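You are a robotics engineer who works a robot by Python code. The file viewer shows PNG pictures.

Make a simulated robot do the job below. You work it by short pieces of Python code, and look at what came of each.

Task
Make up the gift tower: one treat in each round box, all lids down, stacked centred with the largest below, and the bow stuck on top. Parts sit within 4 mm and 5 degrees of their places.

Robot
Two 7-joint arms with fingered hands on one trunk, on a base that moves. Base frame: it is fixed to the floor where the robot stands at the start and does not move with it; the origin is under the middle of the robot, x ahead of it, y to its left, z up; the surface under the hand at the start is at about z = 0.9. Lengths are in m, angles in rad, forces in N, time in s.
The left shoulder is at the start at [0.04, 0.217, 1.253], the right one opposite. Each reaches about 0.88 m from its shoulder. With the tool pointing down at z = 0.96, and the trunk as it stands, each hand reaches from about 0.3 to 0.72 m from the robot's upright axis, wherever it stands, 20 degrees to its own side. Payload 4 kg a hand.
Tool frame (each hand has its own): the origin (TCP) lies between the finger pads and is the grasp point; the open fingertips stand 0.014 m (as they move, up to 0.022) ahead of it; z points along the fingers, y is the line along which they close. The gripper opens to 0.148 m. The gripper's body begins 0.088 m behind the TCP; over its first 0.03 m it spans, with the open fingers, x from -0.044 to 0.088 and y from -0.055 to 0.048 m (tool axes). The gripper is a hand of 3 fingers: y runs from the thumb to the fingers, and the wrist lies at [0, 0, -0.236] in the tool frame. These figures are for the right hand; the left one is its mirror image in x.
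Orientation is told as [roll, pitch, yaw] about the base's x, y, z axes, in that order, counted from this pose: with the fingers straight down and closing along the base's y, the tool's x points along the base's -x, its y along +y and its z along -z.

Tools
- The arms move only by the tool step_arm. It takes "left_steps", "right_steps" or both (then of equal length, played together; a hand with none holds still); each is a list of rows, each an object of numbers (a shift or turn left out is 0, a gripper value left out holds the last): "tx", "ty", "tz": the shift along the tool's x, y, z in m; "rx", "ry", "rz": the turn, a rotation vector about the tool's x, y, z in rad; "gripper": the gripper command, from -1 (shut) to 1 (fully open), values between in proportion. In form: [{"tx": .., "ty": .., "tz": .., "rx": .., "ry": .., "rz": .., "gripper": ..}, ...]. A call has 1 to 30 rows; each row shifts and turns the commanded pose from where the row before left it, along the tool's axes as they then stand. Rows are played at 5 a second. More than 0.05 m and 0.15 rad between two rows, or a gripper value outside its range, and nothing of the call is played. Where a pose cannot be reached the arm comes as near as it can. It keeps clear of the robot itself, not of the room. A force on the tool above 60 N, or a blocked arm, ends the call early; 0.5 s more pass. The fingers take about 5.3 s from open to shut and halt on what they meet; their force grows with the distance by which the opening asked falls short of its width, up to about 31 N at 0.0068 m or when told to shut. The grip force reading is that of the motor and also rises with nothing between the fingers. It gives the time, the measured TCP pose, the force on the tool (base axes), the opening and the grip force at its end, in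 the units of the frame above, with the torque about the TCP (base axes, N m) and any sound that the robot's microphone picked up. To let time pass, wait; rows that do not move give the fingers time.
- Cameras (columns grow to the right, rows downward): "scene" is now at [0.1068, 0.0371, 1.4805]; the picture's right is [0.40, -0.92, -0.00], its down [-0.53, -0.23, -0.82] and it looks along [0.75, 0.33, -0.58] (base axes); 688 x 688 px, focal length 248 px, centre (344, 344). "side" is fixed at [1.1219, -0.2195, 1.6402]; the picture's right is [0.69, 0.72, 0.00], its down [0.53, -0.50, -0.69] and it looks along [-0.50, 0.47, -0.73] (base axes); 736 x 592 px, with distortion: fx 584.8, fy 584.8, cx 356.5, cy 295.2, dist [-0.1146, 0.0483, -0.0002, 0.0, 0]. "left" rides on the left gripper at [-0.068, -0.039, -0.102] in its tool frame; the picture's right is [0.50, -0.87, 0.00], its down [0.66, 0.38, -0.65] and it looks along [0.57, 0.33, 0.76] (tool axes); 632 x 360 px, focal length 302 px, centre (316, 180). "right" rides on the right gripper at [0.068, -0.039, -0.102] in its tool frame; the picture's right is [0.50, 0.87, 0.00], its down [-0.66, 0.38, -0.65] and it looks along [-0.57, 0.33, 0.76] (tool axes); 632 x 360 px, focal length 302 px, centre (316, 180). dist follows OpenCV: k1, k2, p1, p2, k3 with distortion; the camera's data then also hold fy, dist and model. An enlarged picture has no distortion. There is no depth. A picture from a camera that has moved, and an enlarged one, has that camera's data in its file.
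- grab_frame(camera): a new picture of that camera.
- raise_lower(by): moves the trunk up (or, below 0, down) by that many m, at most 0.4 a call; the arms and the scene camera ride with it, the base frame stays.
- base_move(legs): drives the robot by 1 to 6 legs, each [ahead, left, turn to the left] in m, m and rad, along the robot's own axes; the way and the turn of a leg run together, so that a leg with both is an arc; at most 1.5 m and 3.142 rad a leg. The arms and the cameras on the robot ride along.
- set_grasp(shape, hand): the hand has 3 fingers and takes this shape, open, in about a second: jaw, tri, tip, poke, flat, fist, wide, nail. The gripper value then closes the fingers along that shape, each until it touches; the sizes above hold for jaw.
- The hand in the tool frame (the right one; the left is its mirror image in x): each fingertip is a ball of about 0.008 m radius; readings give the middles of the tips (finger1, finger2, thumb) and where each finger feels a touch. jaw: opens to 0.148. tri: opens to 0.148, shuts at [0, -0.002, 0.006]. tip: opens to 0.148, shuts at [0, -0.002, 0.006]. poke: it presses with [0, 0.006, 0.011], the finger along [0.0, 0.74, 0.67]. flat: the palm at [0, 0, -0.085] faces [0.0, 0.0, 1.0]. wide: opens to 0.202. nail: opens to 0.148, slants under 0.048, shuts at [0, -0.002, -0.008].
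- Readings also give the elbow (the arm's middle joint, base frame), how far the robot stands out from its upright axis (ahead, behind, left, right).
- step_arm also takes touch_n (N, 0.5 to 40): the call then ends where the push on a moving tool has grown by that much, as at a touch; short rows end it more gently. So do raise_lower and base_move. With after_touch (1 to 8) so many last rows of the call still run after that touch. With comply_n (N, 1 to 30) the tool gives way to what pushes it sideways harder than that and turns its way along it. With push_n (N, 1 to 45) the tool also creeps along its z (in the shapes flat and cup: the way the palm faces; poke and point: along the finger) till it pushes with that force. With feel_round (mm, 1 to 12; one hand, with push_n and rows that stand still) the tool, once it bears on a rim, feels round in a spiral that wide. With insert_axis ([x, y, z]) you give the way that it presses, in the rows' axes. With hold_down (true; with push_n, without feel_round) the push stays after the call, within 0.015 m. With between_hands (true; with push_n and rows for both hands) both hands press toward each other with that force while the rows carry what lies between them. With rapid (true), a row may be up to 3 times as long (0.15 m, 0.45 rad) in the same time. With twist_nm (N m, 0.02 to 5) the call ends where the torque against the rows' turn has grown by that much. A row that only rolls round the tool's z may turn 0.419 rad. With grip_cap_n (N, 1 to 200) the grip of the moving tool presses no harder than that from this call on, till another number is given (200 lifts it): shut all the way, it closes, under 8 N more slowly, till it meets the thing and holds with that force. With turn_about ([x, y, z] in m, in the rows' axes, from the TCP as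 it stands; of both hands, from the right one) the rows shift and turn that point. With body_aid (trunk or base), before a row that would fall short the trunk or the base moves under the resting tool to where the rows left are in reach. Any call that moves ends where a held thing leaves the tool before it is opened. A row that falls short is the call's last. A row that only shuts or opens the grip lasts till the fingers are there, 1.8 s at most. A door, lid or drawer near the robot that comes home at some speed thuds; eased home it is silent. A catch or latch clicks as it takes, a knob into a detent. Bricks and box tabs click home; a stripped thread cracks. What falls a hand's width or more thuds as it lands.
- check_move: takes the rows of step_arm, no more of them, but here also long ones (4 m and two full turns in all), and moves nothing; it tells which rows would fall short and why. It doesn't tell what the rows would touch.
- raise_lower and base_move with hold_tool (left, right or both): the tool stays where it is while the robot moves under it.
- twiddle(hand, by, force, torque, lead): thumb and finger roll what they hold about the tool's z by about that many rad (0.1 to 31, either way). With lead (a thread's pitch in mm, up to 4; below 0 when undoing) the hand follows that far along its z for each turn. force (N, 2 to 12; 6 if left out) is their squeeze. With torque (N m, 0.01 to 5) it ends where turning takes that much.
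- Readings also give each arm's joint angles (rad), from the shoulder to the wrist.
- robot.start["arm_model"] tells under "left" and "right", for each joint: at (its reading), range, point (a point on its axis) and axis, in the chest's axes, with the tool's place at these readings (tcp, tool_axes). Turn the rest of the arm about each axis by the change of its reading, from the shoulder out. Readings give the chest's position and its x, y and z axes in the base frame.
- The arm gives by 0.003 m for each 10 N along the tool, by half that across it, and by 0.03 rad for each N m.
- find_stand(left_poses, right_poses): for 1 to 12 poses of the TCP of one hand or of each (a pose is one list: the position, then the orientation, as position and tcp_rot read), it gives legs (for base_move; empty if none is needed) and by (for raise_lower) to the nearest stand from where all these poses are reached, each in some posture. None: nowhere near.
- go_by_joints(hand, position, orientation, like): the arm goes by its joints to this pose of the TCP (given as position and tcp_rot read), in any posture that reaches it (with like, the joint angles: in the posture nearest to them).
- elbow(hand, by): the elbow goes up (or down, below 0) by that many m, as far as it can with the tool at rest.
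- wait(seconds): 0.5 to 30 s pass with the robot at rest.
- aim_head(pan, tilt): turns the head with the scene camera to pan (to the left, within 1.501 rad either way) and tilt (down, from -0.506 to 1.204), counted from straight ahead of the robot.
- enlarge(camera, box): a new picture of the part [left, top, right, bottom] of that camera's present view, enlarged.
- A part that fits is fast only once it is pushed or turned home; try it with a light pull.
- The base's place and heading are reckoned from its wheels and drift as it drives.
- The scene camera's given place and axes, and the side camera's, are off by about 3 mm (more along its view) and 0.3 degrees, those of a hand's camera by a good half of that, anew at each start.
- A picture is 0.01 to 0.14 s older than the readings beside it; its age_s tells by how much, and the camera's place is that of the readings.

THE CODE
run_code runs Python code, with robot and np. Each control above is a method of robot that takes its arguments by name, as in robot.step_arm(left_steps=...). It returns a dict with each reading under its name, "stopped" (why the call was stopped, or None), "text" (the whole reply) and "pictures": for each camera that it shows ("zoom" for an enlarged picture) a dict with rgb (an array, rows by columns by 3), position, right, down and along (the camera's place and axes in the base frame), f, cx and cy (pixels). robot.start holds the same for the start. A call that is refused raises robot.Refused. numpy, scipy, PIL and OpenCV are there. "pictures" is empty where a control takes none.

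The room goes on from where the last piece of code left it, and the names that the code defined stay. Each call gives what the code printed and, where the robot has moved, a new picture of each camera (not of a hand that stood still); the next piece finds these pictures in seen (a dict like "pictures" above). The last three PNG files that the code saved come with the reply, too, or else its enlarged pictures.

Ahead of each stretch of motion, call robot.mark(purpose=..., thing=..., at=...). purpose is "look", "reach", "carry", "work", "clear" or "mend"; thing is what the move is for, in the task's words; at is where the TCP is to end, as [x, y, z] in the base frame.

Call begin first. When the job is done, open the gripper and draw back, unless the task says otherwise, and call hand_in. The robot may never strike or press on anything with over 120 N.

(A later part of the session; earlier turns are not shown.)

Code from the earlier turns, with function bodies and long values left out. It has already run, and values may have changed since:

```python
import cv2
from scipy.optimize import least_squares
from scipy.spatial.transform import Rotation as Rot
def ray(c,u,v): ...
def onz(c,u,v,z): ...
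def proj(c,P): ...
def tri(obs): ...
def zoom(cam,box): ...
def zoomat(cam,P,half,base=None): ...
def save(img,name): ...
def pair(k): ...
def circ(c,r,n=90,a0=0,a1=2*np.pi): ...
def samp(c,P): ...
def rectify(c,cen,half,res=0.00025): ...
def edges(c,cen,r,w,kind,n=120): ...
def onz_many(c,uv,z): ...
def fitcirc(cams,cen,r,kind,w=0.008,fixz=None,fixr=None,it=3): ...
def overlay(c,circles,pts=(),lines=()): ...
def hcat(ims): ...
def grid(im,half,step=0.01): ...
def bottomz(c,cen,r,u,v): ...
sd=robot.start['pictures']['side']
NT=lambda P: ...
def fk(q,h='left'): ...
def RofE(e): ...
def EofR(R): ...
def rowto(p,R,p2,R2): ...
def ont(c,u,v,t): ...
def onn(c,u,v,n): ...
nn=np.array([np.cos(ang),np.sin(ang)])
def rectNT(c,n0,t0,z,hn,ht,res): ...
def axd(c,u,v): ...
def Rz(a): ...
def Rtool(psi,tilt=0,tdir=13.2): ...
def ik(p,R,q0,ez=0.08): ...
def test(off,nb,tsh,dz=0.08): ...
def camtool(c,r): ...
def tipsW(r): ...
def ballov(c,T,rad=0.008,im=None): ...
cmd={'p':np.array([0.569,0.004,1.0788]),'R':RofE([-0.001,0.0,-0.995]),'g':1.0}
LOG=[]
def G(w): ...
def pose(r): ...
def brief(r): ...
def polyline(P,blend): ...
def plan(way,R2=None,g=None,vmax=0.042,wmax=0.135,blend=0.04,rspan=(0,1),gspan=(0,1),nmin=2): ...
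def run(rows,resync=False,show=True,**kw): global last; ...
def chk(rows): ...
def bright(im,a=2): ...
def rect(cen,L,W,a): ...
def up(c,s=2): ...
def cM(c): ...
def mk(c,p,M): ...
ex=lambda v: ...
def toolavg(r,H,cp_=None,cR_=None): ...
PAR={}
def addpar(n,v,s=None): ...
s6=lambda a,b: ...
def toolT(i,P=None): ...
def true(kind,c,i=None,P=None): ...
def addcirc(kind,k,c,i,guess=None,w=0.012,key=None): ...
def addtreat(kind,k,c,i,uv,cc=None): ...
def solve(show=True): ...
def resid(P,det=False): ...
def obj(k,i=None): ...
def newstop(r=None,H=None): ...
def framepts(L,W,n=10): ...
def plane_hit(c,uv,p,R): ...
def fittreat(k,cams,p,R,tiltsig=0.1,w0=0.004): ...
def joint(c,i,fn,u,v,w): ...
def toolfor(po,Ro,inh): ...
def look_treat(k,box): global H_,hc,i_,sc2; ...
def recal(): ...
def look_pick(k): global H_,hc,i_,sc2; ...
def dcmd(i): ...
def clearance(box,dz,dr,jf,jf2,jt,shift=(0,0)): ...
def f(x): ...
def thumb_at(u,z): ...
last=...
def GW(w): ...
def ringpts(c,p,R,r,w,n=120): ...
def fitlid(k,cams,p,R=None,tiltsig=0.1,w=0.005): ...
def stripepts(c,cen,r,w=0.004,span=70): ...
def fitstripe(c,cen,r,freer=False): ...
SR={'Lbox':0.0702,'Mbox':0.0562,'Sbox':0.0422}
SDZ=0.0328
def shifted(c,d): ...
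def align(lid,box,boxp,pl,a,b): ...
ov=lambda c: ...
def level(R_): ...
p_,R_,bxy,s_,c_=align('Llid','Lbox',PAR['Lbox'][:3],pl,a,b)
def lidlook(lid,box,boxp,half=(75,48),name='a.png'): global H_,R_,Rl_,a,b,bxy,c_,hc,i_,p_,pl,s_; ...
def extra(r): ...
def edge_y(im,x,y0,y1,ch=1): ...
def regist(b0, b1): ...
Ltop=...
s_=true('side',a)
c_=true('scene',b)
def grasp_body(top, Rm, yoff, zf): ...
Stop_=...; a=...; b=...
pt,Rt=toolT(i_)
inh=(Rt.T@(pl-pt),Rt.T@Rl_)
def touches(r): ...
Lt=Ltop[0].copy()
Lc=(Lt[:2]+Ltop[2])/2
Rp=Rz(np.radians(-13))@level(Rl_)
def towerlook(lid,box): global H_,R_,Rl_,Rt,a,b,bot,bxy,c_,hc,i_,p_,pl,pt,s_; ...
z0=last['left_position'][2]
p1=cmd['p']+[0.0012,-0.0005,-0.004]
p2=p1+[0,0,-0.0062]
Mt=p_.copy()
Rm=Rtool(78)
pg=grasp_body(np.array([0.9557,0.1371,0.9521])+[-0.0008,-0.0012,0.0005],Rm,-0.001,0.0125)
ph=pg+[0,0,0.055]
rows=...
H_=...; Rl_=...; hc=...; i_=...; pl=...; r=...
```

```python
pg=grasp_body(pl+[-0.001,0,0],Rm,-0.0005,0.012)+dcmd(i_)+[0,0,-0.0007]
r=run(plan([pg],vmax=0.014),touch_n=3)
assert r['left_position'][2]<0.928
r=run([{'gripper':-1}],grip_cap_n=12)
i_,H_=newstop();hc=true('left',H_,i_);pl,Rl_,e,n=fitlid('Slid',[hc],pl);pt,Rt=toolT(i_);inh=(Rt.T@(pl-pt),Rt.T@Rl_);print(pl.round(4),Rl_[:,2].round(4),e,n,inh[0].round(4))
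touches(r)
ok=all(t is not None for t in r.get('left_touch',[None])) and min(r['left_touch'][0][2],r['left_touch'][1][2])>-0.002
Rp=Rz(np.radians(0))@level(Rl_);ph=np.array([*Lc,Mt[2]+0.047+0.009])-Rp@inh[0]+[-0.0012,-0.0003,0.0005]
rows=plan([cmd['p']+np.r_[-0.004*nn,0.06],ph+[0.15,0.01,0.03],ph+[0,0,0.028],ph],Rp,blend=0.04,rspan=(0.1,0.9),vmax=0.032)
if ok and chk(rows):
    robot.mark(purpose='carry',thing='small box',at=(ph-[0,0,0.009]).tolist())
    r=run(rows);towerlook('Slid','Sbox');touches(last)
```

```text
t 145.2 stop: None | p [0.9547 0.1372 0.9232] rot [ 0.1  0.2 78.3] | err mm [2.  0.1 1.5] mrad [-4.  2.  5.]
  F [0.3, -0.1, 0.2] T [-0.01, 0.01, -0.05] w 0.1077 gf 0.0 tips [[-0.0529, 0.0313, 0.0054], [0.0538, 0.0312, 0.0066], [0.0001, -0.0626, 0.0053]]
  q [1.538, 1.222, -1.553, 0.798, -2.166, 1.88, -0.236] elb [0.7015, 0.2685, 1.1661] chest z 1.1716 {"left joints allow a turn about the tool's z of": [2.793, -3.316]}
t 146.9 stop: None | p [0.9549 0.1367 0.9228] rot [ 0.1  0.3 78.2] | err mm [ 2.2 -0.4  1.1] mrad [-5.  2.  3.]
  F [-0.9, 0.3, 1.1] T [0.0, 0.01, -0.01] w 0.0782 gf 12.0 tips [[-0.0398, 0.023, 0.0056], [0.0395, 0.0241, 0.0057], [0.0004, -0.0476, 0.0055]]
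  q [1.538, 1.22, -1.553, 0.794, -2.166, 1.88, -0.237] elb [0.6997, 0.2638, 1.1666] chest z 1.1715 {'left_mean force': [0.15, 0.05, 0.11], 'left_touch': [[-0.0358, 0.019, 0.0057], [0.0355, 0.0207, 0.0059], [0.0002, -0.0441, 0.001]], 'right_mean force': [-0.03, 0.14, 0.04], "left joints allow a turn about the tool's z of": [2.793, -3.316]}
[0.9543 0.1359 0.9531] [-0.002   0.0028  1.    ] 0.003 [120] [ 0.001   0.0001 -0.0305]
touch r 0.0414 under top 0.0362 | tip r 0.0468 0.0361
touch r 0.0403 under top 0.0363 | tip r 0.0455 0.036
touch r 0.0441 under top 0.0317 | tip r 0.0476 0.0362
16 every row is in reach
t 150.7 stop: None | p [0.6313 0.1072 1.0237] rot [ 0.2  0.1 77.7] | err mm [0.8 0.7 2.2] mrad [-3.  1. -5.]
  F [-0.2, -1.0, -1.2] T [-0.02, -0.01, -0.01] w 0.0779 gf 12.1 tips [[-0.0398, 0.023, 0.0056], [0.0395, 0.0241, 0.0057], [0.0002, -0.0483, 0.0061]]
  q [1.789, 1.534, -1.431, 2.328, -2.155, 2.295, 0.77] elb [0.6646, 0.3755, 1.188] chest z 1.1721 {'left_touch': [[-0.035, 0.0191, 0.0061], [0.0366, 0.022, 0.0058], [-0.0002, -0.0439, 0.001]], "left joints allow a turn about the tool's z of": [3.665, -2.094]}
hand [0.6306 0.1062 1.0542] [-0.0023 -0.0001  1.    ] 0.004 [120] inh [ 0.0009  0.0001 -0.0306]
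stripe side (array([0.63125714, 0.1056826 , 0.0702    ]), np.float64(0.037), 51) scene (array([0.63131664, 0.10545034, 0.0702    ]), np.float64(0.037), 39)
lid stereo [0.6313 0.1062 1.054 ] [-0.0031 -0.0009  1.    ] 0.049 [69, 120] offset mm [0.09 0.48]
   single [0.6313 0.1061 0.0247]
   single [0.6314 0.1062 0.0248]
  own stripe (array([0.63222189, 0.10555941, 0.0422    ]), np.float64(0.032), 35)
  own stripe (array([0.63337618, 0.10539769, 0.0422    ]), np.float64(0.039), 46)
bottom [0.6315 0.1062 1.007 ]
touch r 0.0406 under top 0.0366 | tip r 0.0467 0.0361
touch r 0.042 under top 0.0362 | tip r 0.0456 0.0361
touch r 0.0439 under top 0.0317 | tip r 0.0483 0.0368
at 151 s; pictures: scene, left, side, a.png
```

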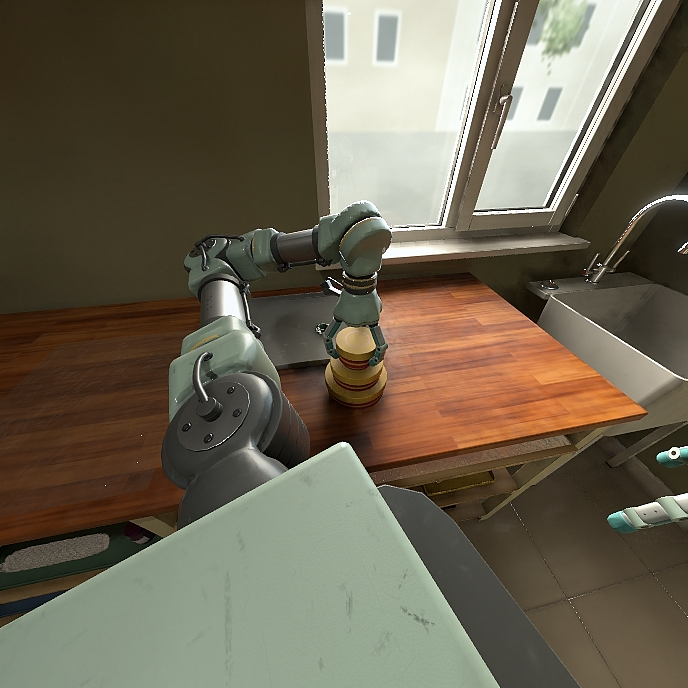

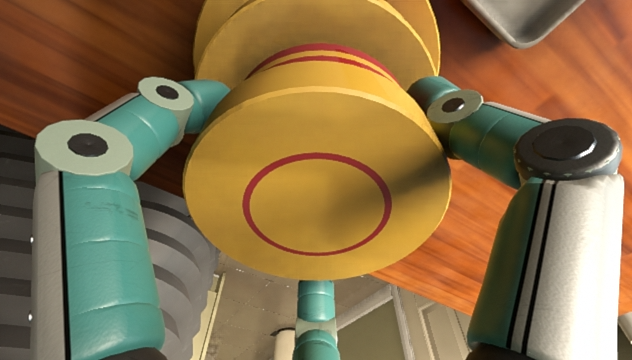

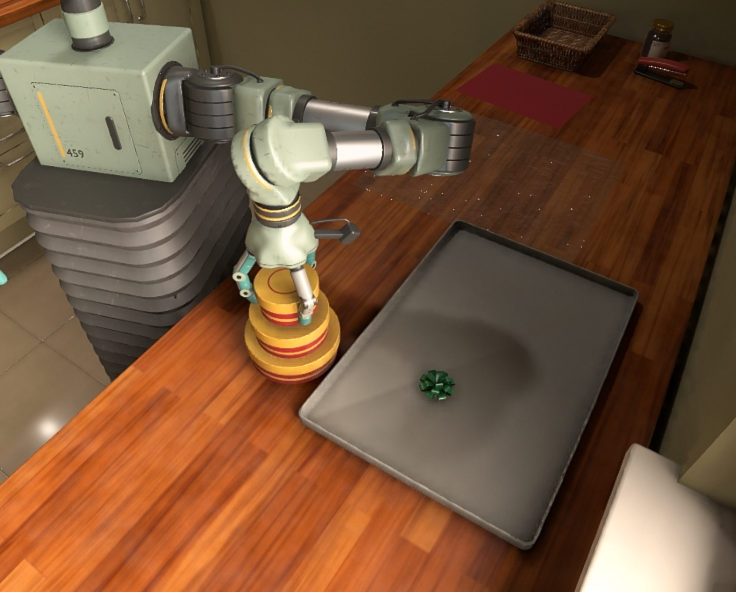

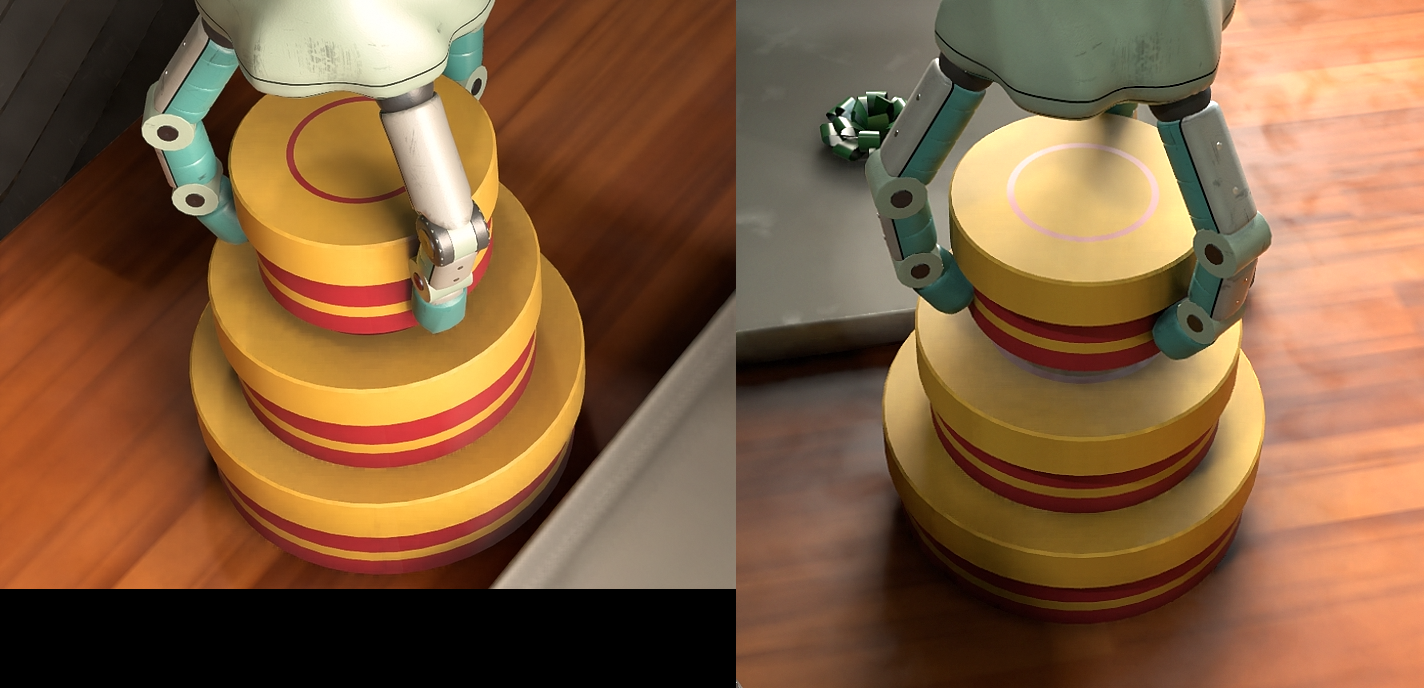

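```python
z0=last['left_position'][2]
p1=cmd['p']+[-0.001,0.0,-0.005];p2=p1+[0,0,-0.009]
r=run(plan([p1,p2],vmax=0.004,blend=0.002),touch_n=5);print(z0-r['left_position'][2])
towerlook('Slid','Sbox')
if p_[2]<1.0435:
    robot.mark(purpose='clear',thing='small box',at=(cmd['p']+[0,0,0.06]).tolist())
    r=run([{'gripper':GW(0.114)}]);towerlook('Slid','Sbox')
a=zoomat('side',np.array([0.8405,0.211,0.914]),30,sd);b=zoomat('scene',np.array([0.8405,0.211,0.914]),16);save(bright(hcat([a['rgb'],b['rgb']]),1.8),'b.png');BA,BB=a,b
```

```text
t 152.7 stop: stopped in row 6 (left hand): the force on the tool changed by as much as was asked; the commanded pose now lies on the row's line, as far along as the tool got | p [0.6299 0.1067 1.0121] rot [ 0.2  0.1 77.8] | err mm [0.4 0.2 4.6] mrad [-4.  2. -4.]
  F [-0.1, 0.3, 1.3] T [-0.02, 0.02, -0.01] w 0.0779 gf 12.3 tips [[-0.0395, 0.0225, 0.0055], [0.0395, 0.0229, 0.0064], [0.0003, -0.0481, 0.005]]
  q [1.756, 1.543, -1.443, 2.339, -2.149, 2.239, 0.803] elb [0.6634, 0.3771, 1.1842] chest z 1.172 {'left_touch': [[-0.0349, 0.0205, 0.0048], [0.0364, 0.0214, 0.0065], [-0.0002, -0.0434, 0.0015]], "left joints allow a turn about the tool's z of": [3.665, -2.094], 'stopped in row 6 (left hand)': "the force on the tool changed by as much as was asked; the commanded pose now lies on the row's line, as far along as the tool got"}
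0.011600000000000055
hand [0.6288 0.105  1.043 ] [ 0.0013 -0.001   1.    ] 0.004 [120] inh [ 0.0011  0.0003 -0.0307]
stripe side (array([0.63126778, 0.10562696, 0.0702    ]), np.float64(0.035), 53) scene (array([0.63128572, 0.10549829, 0.0702    ]), np.float64(0.054), 41)
lid stereo [0.6302 0.1055 1.0423] [ 0.003  -0.0019  1.    ] 0.048 [64, 120] offset mm [-1.11 -0.13]
   single [0.6302 0.1055 0.0248]
   single [0.6302 0.1055 0.0247]
  own stripe (array([0.63107072, 0.10494084, 0.0422    ]), np.float64(0.034), 33)
  own stripe (array([0.63226049, 0.1048974 , 0.0422    ]), np.float64(0.044), 43)
bottom [0.63   0.1056 0.9953]
t 155.1 stop: None | p [0.629  0.1062 1.0109] rot [ 0.2  0.1 77.8] | err mm [-0.9 -0.5 -1.2] mrad [-4.  2. -4.]
  F [0.4, -0.4, -0.5] T [-0.02, -0.02, 0.01] w 0.1107 gf 0.0 tips [[-0.0557, 0.033, 0.0066], [0.0559, 0.0322, 0.0057], [0.0004, -0.0651, 0.0058]]
  q [1.754, 1.545, -1.445, 2.339, -2.15, 2.236, 0.803] elb [0.6634, 0.3771, 1.1842] chest z 1.1721 {'left_mean force': [-0.24, -0.02, 0.13], 'right_mean force': [0.03, 0.03, 0.09], "left joints allow a turn about the tool's z of": [3.665, -2.094]}
hand [0.6294 0.1046 1.0427] [ 0.001  -0.0009  1.    ] 0.004 [120] inh [ 0.0018  0.0002 -0.0315]
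stripe side (array([0.63126317, 0.10562124, 0.0702    ]), np.float64(0.036), 53) scene (array([0.63139297, 0.1055213 , 0.0702    ]), np.float64(0.036), 42)
lid stereo [0.6305 0.1054 1.0425] [ 0.0003 -0.0011  1.    ] 0.046 [63, 120] offset mm [-0.72 -0.27]
   single [0.6306 0.1053 0.0248]
   single [0.6305 0.1054 0.0248]
  own stripe (array([0.63149404, 0.10507909, 0.0422    ]), np.float64(0.03), 38)
  own stripe (array([0.63152636, 0.10517252, 0.0422    ]), np.float64(0.004), 48)
bottom [0.6305 0.1054 0.9955]
at 155 s; pictures: scene, left, side, a.png, b.png
```

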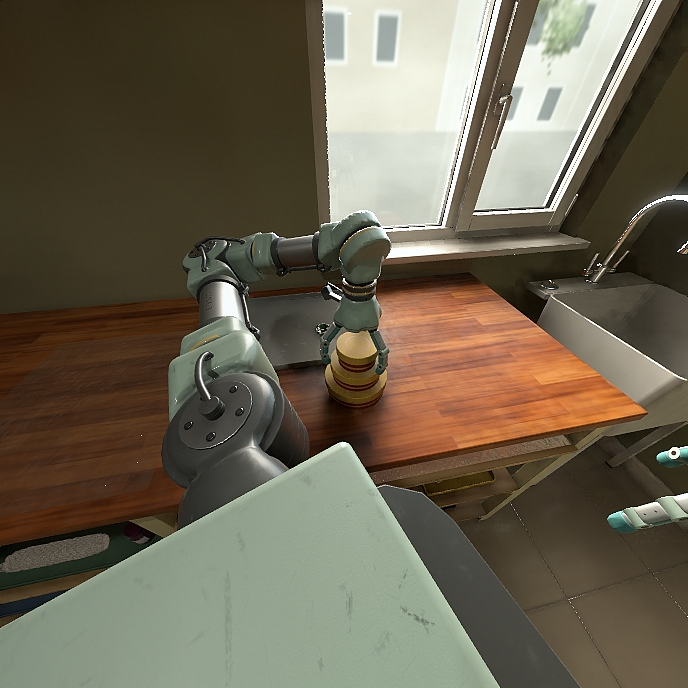

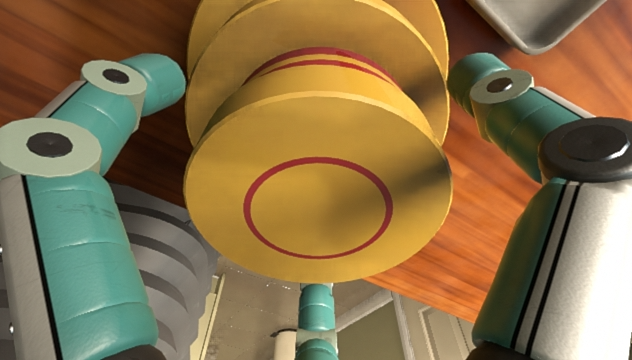

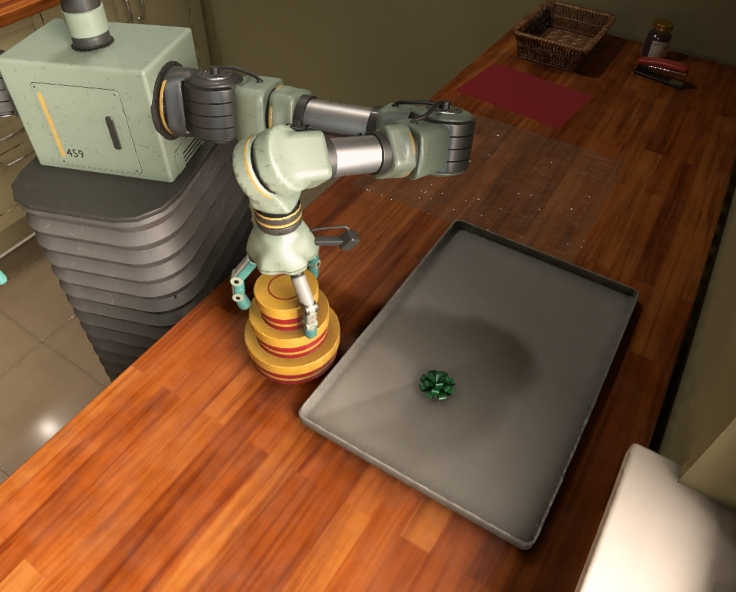

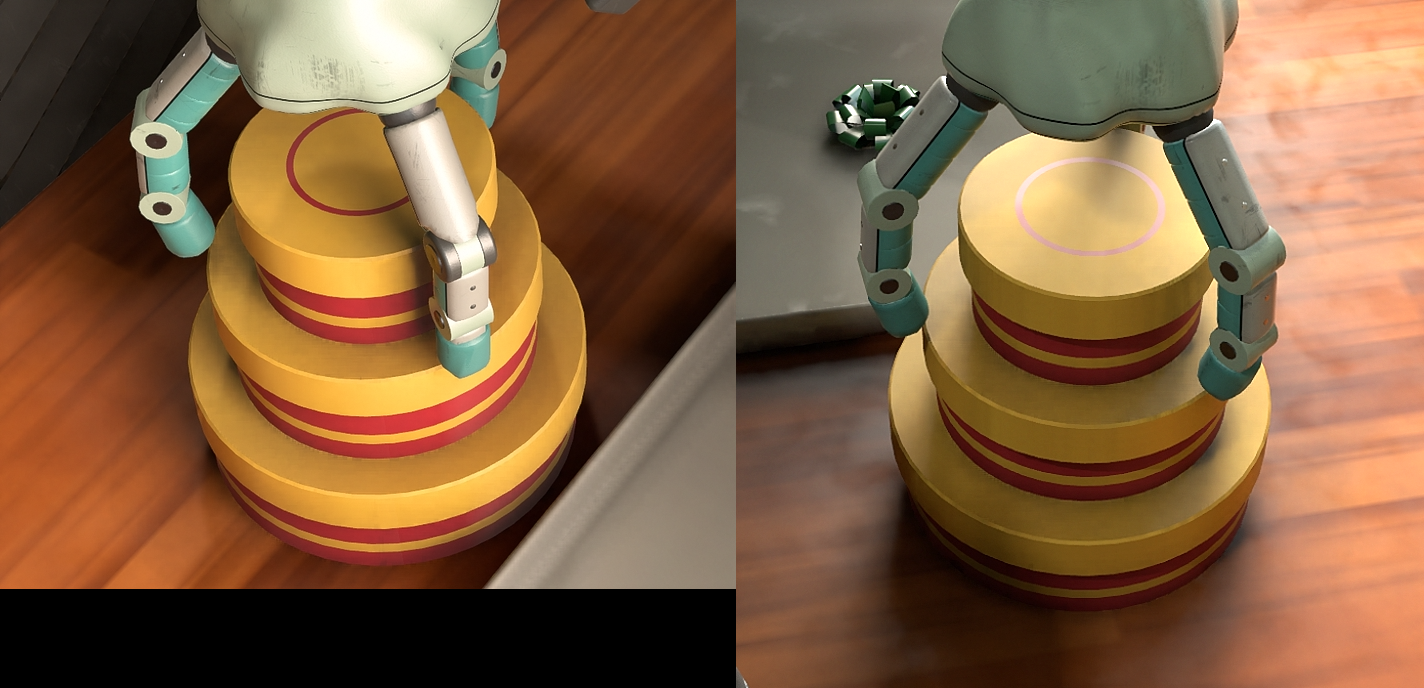

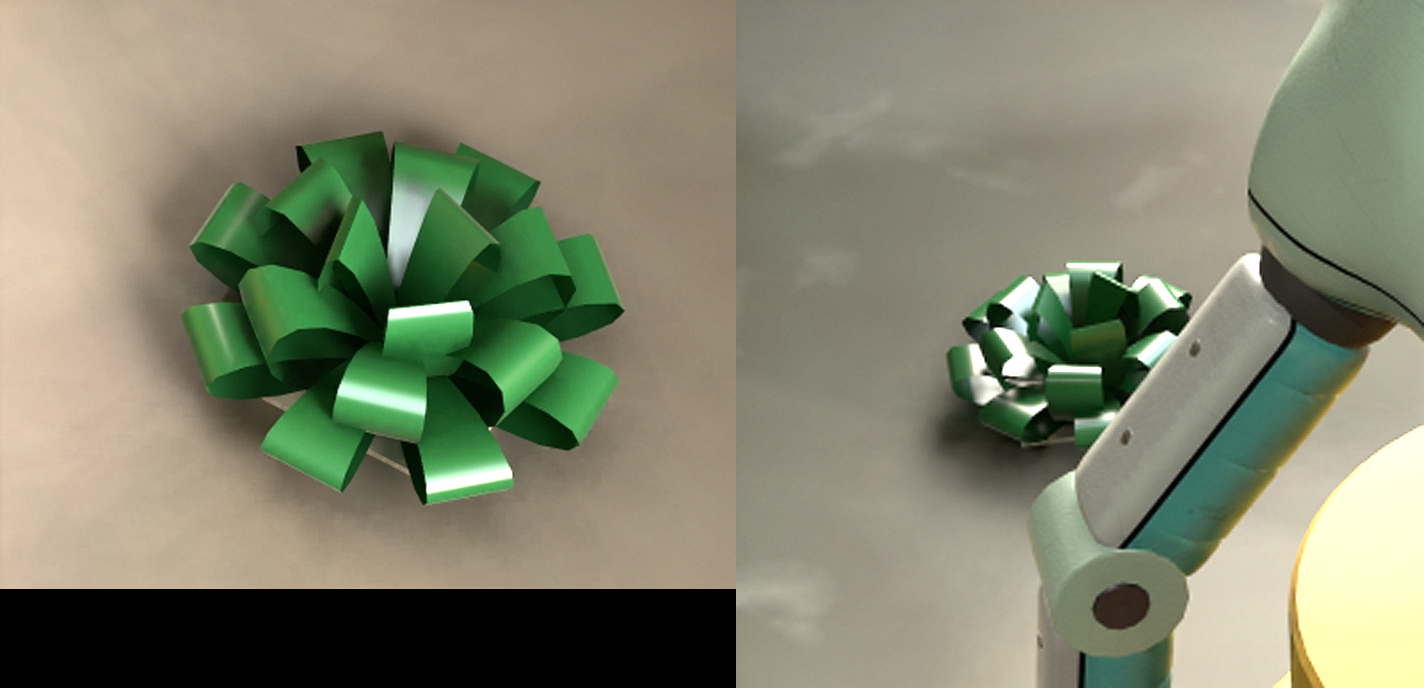

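```python
St=p_.copy();cmd['p']=toolT(i_)[0]+[0,0,0.0003];cmd['R']=Rot.from_matrix(np.array([cmd['R'],toolT(i_)[1]])).mean().as_matrix()
sb=true('side',BA);Q=np.array([onz(sb,u,v,0.9055) for u,v in ((262,397),(408,470),(491,429))]);print(Q.round(4),np.degrees(np.arctan2(*(Q[1]-Q[0])[1::-1])))
outer=[(297,146),(383,131),(461,143),(541,183),(593,237),(624,310),(618,377),(580,446),(513,487),(427,503),(343,490),(262,447),(207,385),(182,312),(191,244),(237,183)]
for z in (0.910,0.913,0.916):
    Qo=np.array([onz(sb,u,v,z) for u,v in outer])[:,:2];print(z,least_squares(lambda x:np.linalg.norm(Qo-x[:2],axis=1)-x[2],[0.84,0.21,0.027]).x.round(4))
card=np.degrees(np.arctan2(*(Q[1]-Q[0])[1::-1]))
Rb=Rtool(card+90);pg=np.array([0.8395,0.2105,0.923]);ph=pg+[0,0,0.035]
rows=plan([cmd['p']+[0,0,0.088],[0.79,0.185,1.085],ph+[0,0,0.05],ph],Rb,GW(0.078),blend=0.033,vmax=0.04,rspan=(0.2,0.88),gspan=(0.25,0.85))
if chk(rows):
    robot.mark(purpose='reach',thing='bow',at=pg.tolist())
    r=run(rows)
    i_,H_=newstop();hc=true('left',H_,i_);zh=zoomat('left',pg-[0,0,.01],110,H_);zhc=true('left',zh,i_);print(toolT(i_)[0])
    b=zoomat('scene',np.array([0.8405,0.211,0.914]),16);BB=b
    save(bright(hcat([up(zhc)['rgb'],b['rgb']]),1.8),'a.png')
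    save(bright(np.concatenate([hcat([grid(rectify(c,[0.8405,0.211,z],0.04,0.00018),0.04) for c in (sb,true('scene',b),zhc)]) for z in (0.914,0.925)],0),1.8),'b.png')
```

```text
[[0.8343 0.1932 0.9055]
 [0.8538 0.1982 0.9055]
 [0.8569 0.2101 0.9055]] 14.39010450903051
0.91 [0.8399 0.2126 0.0276]
0.913 [0.841  0.2109 0.0275]
0.916 [0.8422 0.2091 0.0273]
13 left hand would fall short: row 7 (row 7: joint 1, 6 at its end (1 is at the shoulder); short by 0.03 m and 0.052 rad; another posture of the arm reaches the last pose; with body_aid the robot looks for a place from which the rows are in reach)
left fingertips at the last pose, as now bent (base frame): [[0.794, 0.257, 0.952], [0.823, 0.148, 0.952], [0.903, 0.227, 0.952]]
at 155 s; pictures: scene, side
```

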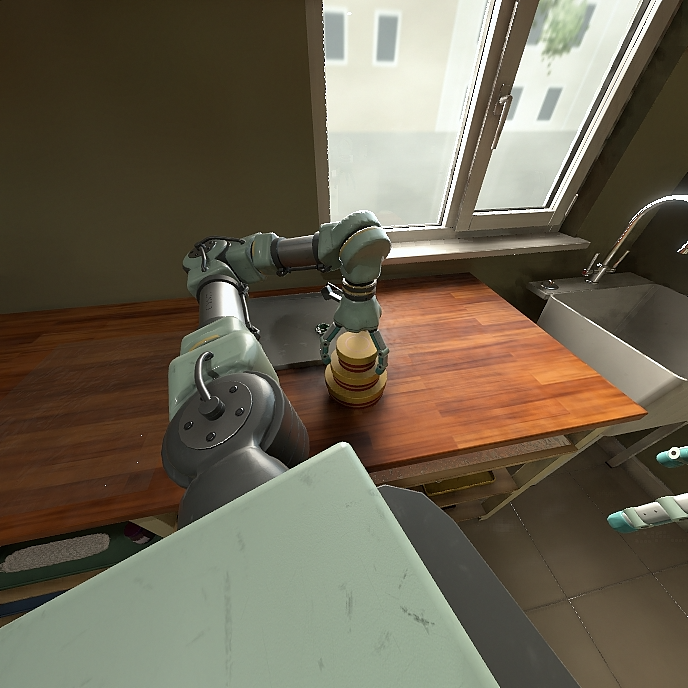

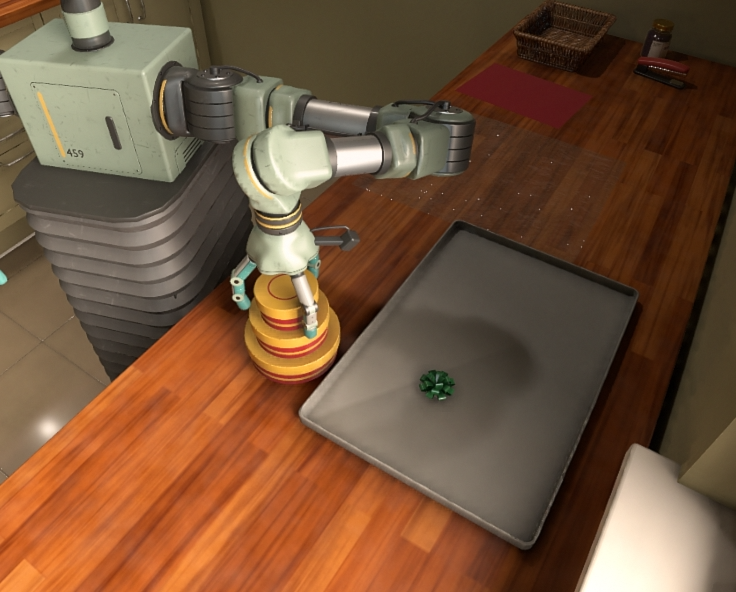

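```python
robot.mark(purpose='clear',thing='small box',at=(cmd['p']+[0,0,0.07]).tolist())
last=robot.raise_lower(by=0.07);cmd['p']=cmd['p']+[0,0,0.07];brief(last);LOG.append((0,0,0,0,'reset'))
rows=plan([[0.79,0.185,1.078],ph+[0,0,0.045],ph],Rb,GW(0.078),blend=0.045,vmax=0.04,rspan=(0.05,0.88),gspan=(0.1,0.85))
if not last['stopped'] and chk(rows):
    robot.mark(purpose='reach',thing='bow',at=pg.tolist())
    r=run(rows)
    i_,H_=newstop();hc=true('left',H_,i_);zh=zoomat('left',pg-[0,0,.01],110,H_);zhc=true('left',zh,i_);print(toolT(i_)[0])
    b=zoomat('scene',np.array([0.8405,0.211,0.914]),16);BB=b
    save(bright(hcat([zhc['rgb'],b['rgb']]),1.8),'a.png')
    save(bright(np.concatenate([hcat([grid(rectify(c,[0.8405,0.211,z],0.04,0.00018),0.04) for c in (sb,true('scene',b),zhc)]) for z in (0.914,0.925)],0),1.8),'b.png')
```

```text
t 156.6 stop: None | p [0.6302 0.107  1.0808] rot [ 0.2  0.1 77.8] | err mm [ 0.3  0.7 -0.6] mrad [-3.  2. -2.]
  F [-0.2, 0.6, -0.1] T [0.04, 0.04, 0.01] w 0.1107 gf 0.0 tips [[-0.0557, 0.033, 0.0066], [0.0559, 0.0322, 0.0057], [0.0004, -0.0651, 0.0058]]
  q [1.742, 1.546, -1.44, 2.342, -2.149, 2.229, 0.808] elb [0.6634, 0.3772, 1.2529] chest z 1.2433 {}
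11 every row is in reach
t 159.3 stop: None | p [0.8399 0.2119 0.9593] rot [ -0.1   0.1 104.3] | err mm [0.4 1.4 1.3] mrad [-2. -1. -2.]
  F [-0.5, -0.2, -0.2] T [-0.02, -0.01, -0.02] w 0.077 gf 0.0 tips [[-0.0402, 0.0237, 0.0055], [0.0401, 0.0225, 0.006], [0.0002, -0.0462, 0.0056]]
  q [1.478, 1.655, -1.639, 1.573, -2.077, 1.684, 0.651] elb [0.6457, 0.4101, 1.2417] chest z 1.2433 {"left joints allow a turn about the tool's z of": [3.665, -2.269]}
[0.83990637 0.21160479 0.95860428]
at 159 s; pictures: scene, right, left, side, a.png, b.png
```

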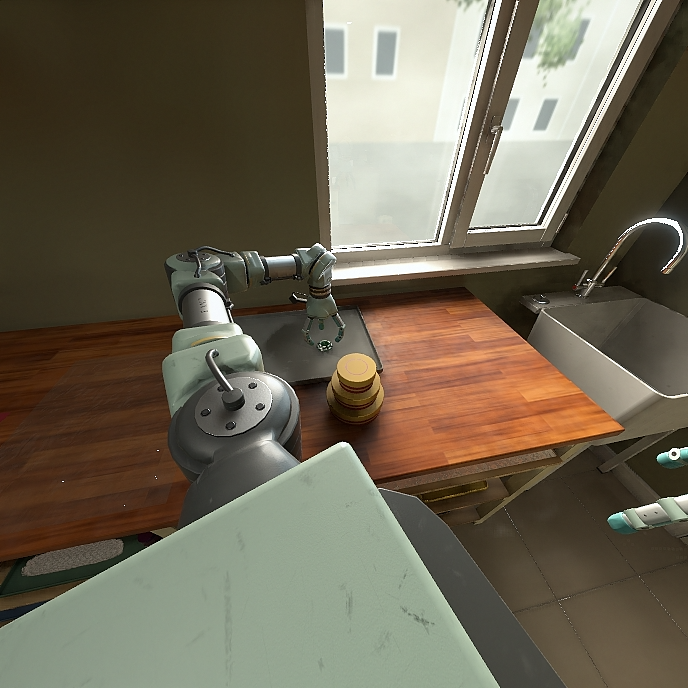

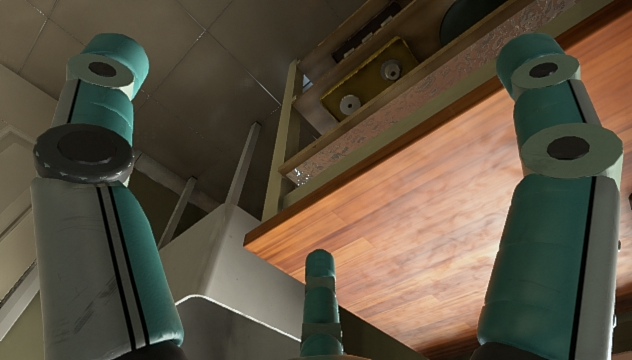

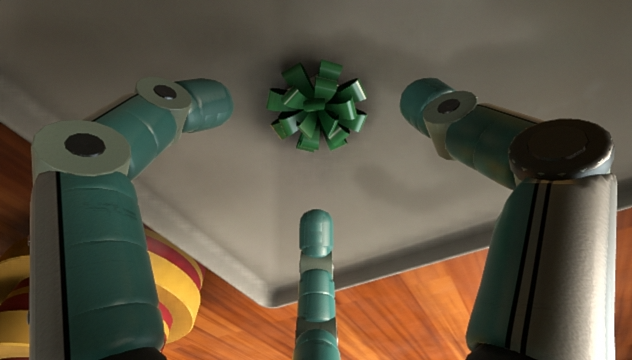

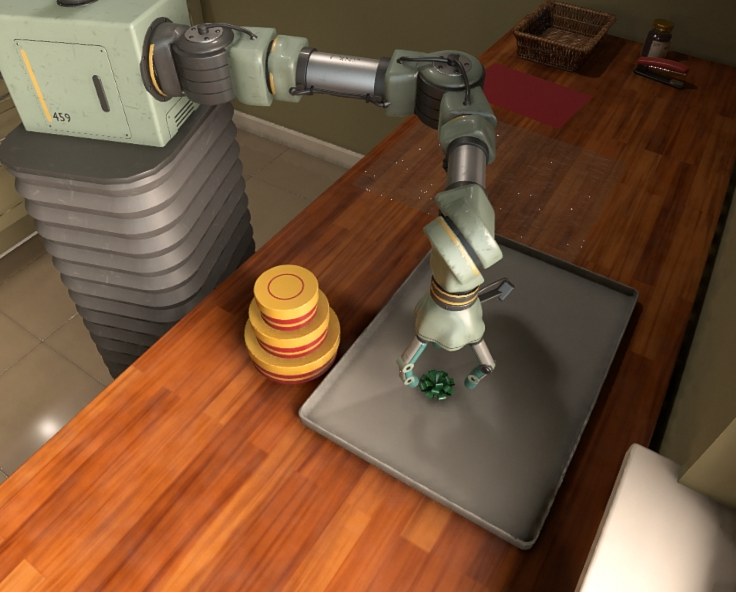

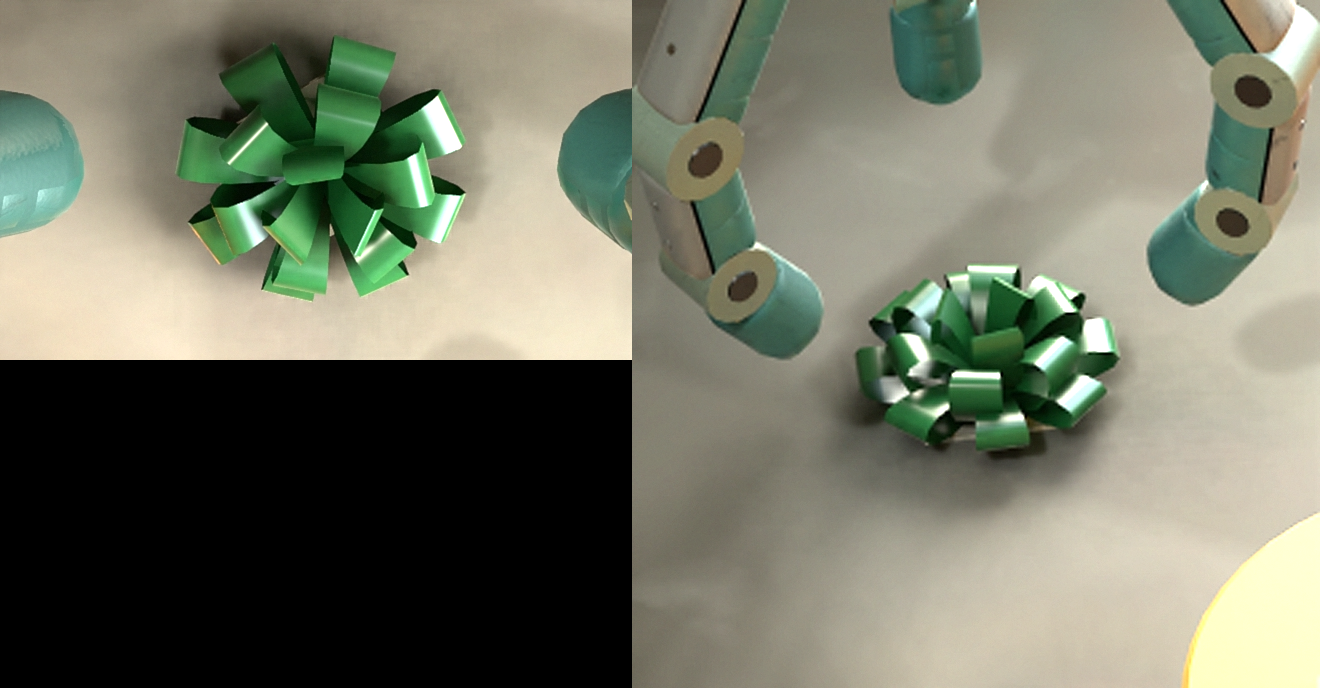

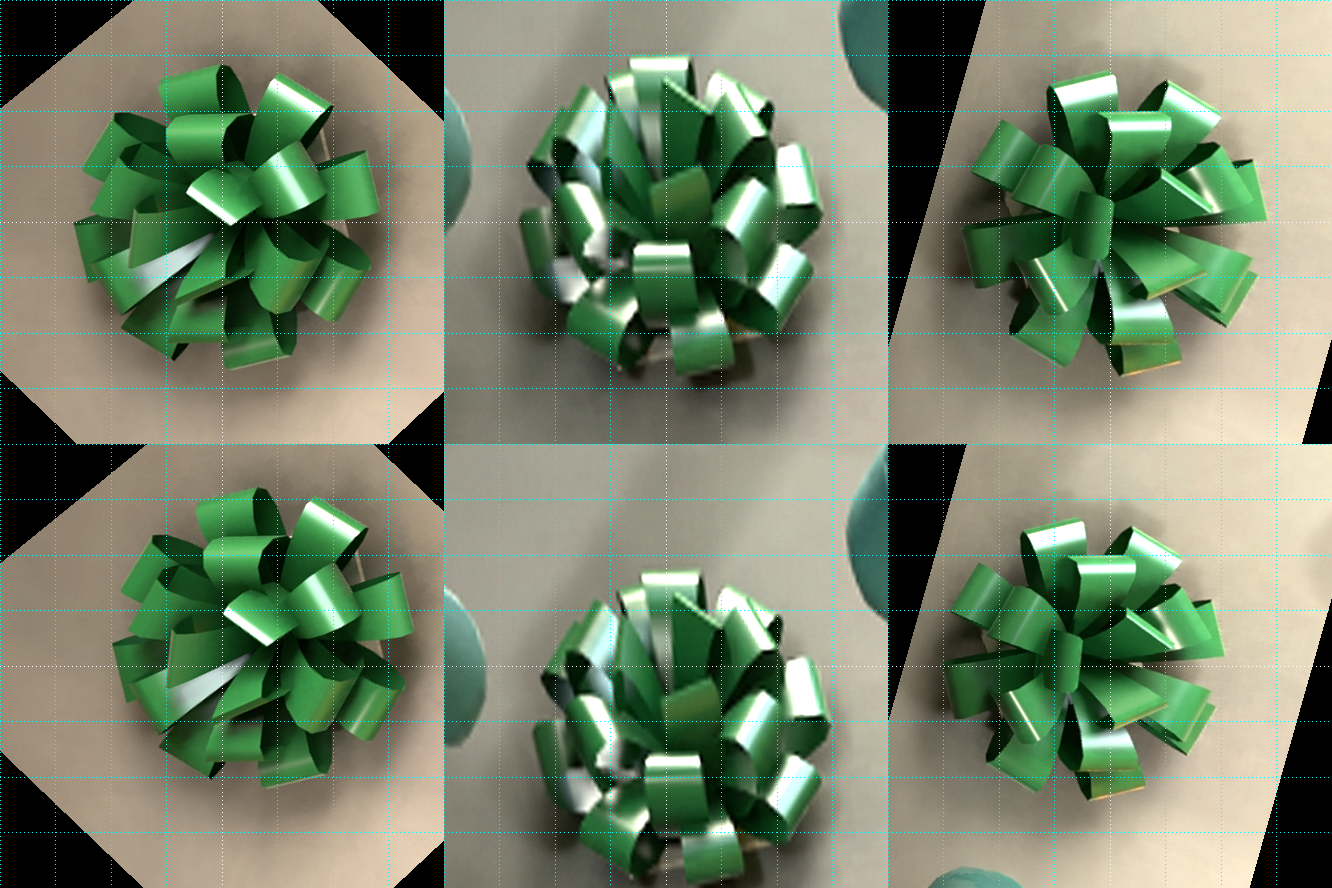

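```python
BH=zhc;BC=true('scene',BB)
dd=np.array([0.8403,0.2102,0.9222])-toolT(i_)[0]
r=run(plan([cmd['p']+dd],vmax=0.012),touch_n=3)
assert r['left_position'][2]<0.926
r=run([{'gripper':-1},{'gripper':-1}],grip_cap_n=6)
def bowlook(name='a.png'):
    global i_,H_,hc,zhc,a,b,pt,Rt,s_,c_
    i_,H_=newstop();hc=true('left',H_,i_);pt,Rt=toolT(i_);cen=pt-[0,0,0.008]
    zhc=true('left',zoom('left',[196,85,436,222]),i_)
    a=zoomat('side',cen,45,sd);b=zoomat('scene',cen,30);s_=true('side',a);c_=true('scene',b)
    save(bright(hcat([a['rgb'],b['rgb']]),1.4),name);save(bright(up(zhc)['rgb'],1.5),'b.png')
bowlook();print(pt)
```

```text
t 161.4 stop: None | p [0.8408 0.2094 0.9216] rot [ -0.1   0.1 104.3] | err mm [0.9 0.3 0. ] mrad [-2. -1. -2.]
  F [-0.2, 0.3, 0.2] T [-0.02, 0.0, 0.02] w 0.0771 gf 0.0 tips [[-0.0402, 0.0237, 0.0055], [0.0401, 0.0225, 0.006], [0.0002, -0.0462, 0.0056]]
  q [1.421, 1.627, -1.705, 1.546, -2.002, 1.524, 0.717] elb [0.6494, 0.4042, 1.2355] chest z 1.2433 {"left joints allow a turn about the tool's z of": [3.665, -2.269]}
t 163.4 stop: None | p [0.8408 0.2095 0.9216] rot [ -0.1   0.1 104.3] | err mm [0.9 0.4 0. ] mrad [-2. -1. -2.]
  F [-0.2, -0.2, 0.6] T [0.02, -0.02, -0.02] w 0.0476 gf 6.2 tips [[-0.0285, 0.0173, 0.006], [0.0267, 0.0162, 0.0062], [-0.0008, -0.0311, 0.0059]]
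  q [1.421, 1.627, -1.705, 1.546, -2.002, 1.522, 0.717] elb [0.6494, 0.4042, 1.2355] chest z 1.2433 {'left_mean force': [0.31, -0.08, 0.13], 'left_touch': [[-0.024, 0.0143, 0.0058], [0.0204, 0.0149, 0.0061], [0.0002, -0.0255, 0.0058]], 'right_mean force': [0.05, 0.09, -0.04], "left joints allow a turn about the tool's z of": [3.665, -2.269]}
[0.84132348 0.20908401 0.92146579]
at 163 s; pictures: scene, left, side, a.png, b.png
```

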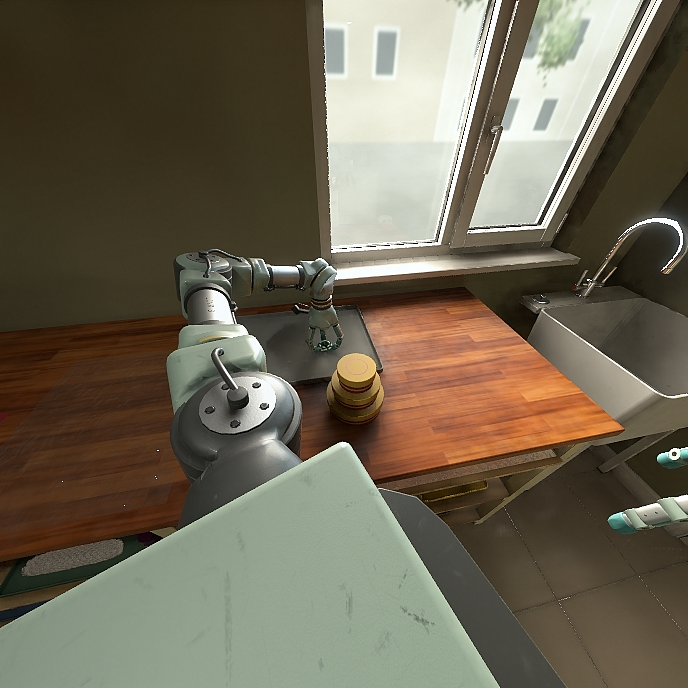

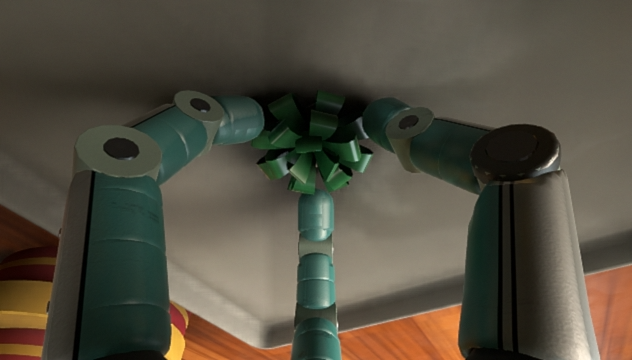

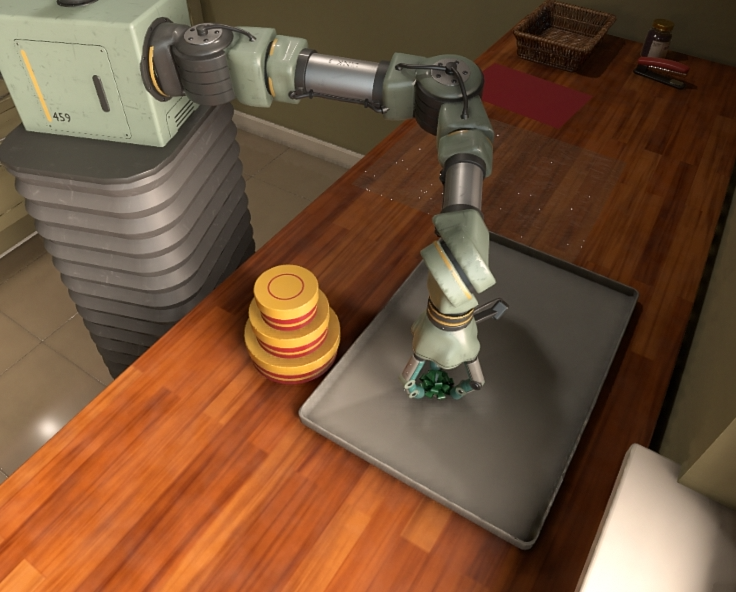

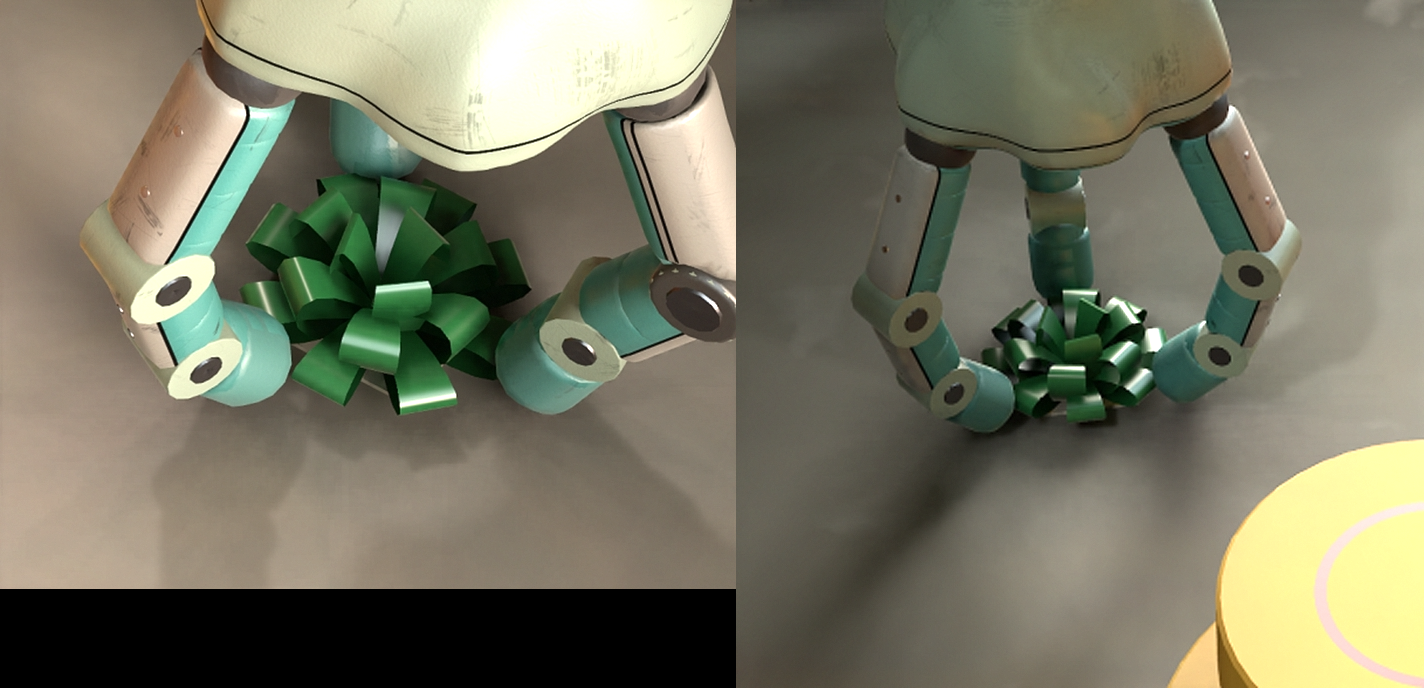

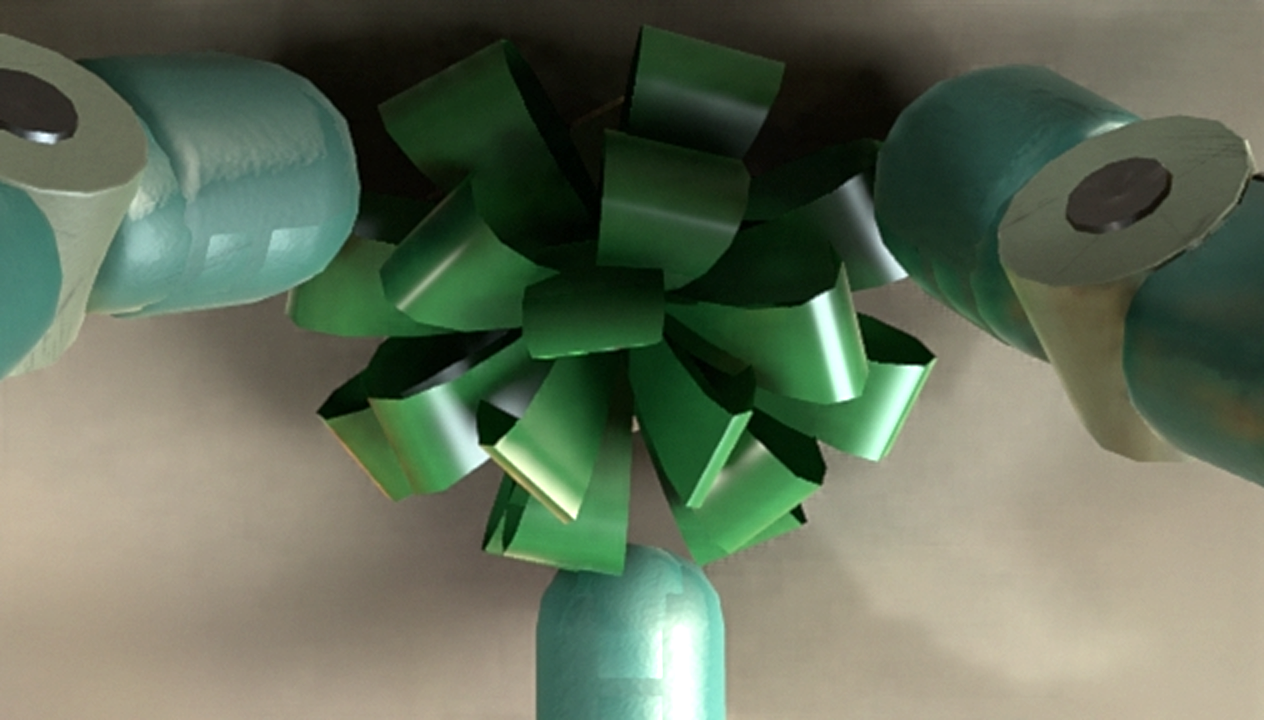

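```python
bow_in=Rt.T@(np.array([0.8403,0.2101,0.9053])-pt);print(bow_in)
BIN=zhc
Tc=np.array([0.6309,0.1054,St[2]])
Rp=cmd['R'];ph=Tc+[0,0,0.008]-Rp@bow_in+[-0.0009,-0.0005,0]+dcmd(i_)*[0.5,0.5,0]
rows=plan([cmd['p']+[-0.005,-0.002,0.09],[0.765,0.172,1.092],ph+[0,0,0.024],ph],Rp,blend=0.04,vmax=0.036)
if chk(rows):
    robot.mark(purpose='carry',thing='bow',at=(ph-[0,0,0.008]).tolist())
    r=run(rows,grip_cap_n=10);bowlook();bp=pt+Rt@bow_in;print(bp)
    def bowrect(z):
        save(bright(hcat([grid(rectify(c,[Tc[0],Tc[1],z],0.04,0.00018),0.04) for c in (s_,c_,zhc)]),1.6),'c.png')
    bowrect(bp[2]+0.0087)
    for c in (s_,c_):
        q=fitstripe(c,np.array([0.6315,0.1051,St[2]-0.003-SDZ]),SR['Sbox']);print(q)
```

```text
[-0.00126202  0.00077292  0.01616238]
14 every row is in reach
t 166.7 stop: None | p [0.6316 0.1045 1.0674] rot [ -0.1   0.1 104.4] | err mm [1.3 0.6 0.7] mrad [-2. -1.  0.]
  F [-0.8, -0.5, -0.1] T [0.01, 0.0, 0.0] w 0.0476 gf 10.3 tips [[-0.0285, 0.0173, 0.006], [0.0265, 0.014, 0.005], [0.0002, -0.0299, 0.006]]
  q [1.477, 1.548, -1.223, 2.353, -2.162, 2.176, 1.302] elb [0.6629, 0.3778, 1.2514] chest z 1.2433 {'left_touch': [[-0.0242, 0.0141, 0.0057], [0.0203, 0.0144, 0.0049], [0.0, -0.0255, 0.0057]], "left joints allow a turn about the tool's z of": [4.189, -1.571]}
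[0.62995807 0.10478404 1.05074879]
(array([0.63138364, 0.1050106 , 0.0422    ]), np.float64(0.024), 8)
(array([0.63141861, 0.10494212, 0.0422    ]), np.float64(0.023), 45)
at 167 s; pictures: scene, left, side, a.png, b.png, c.png
```

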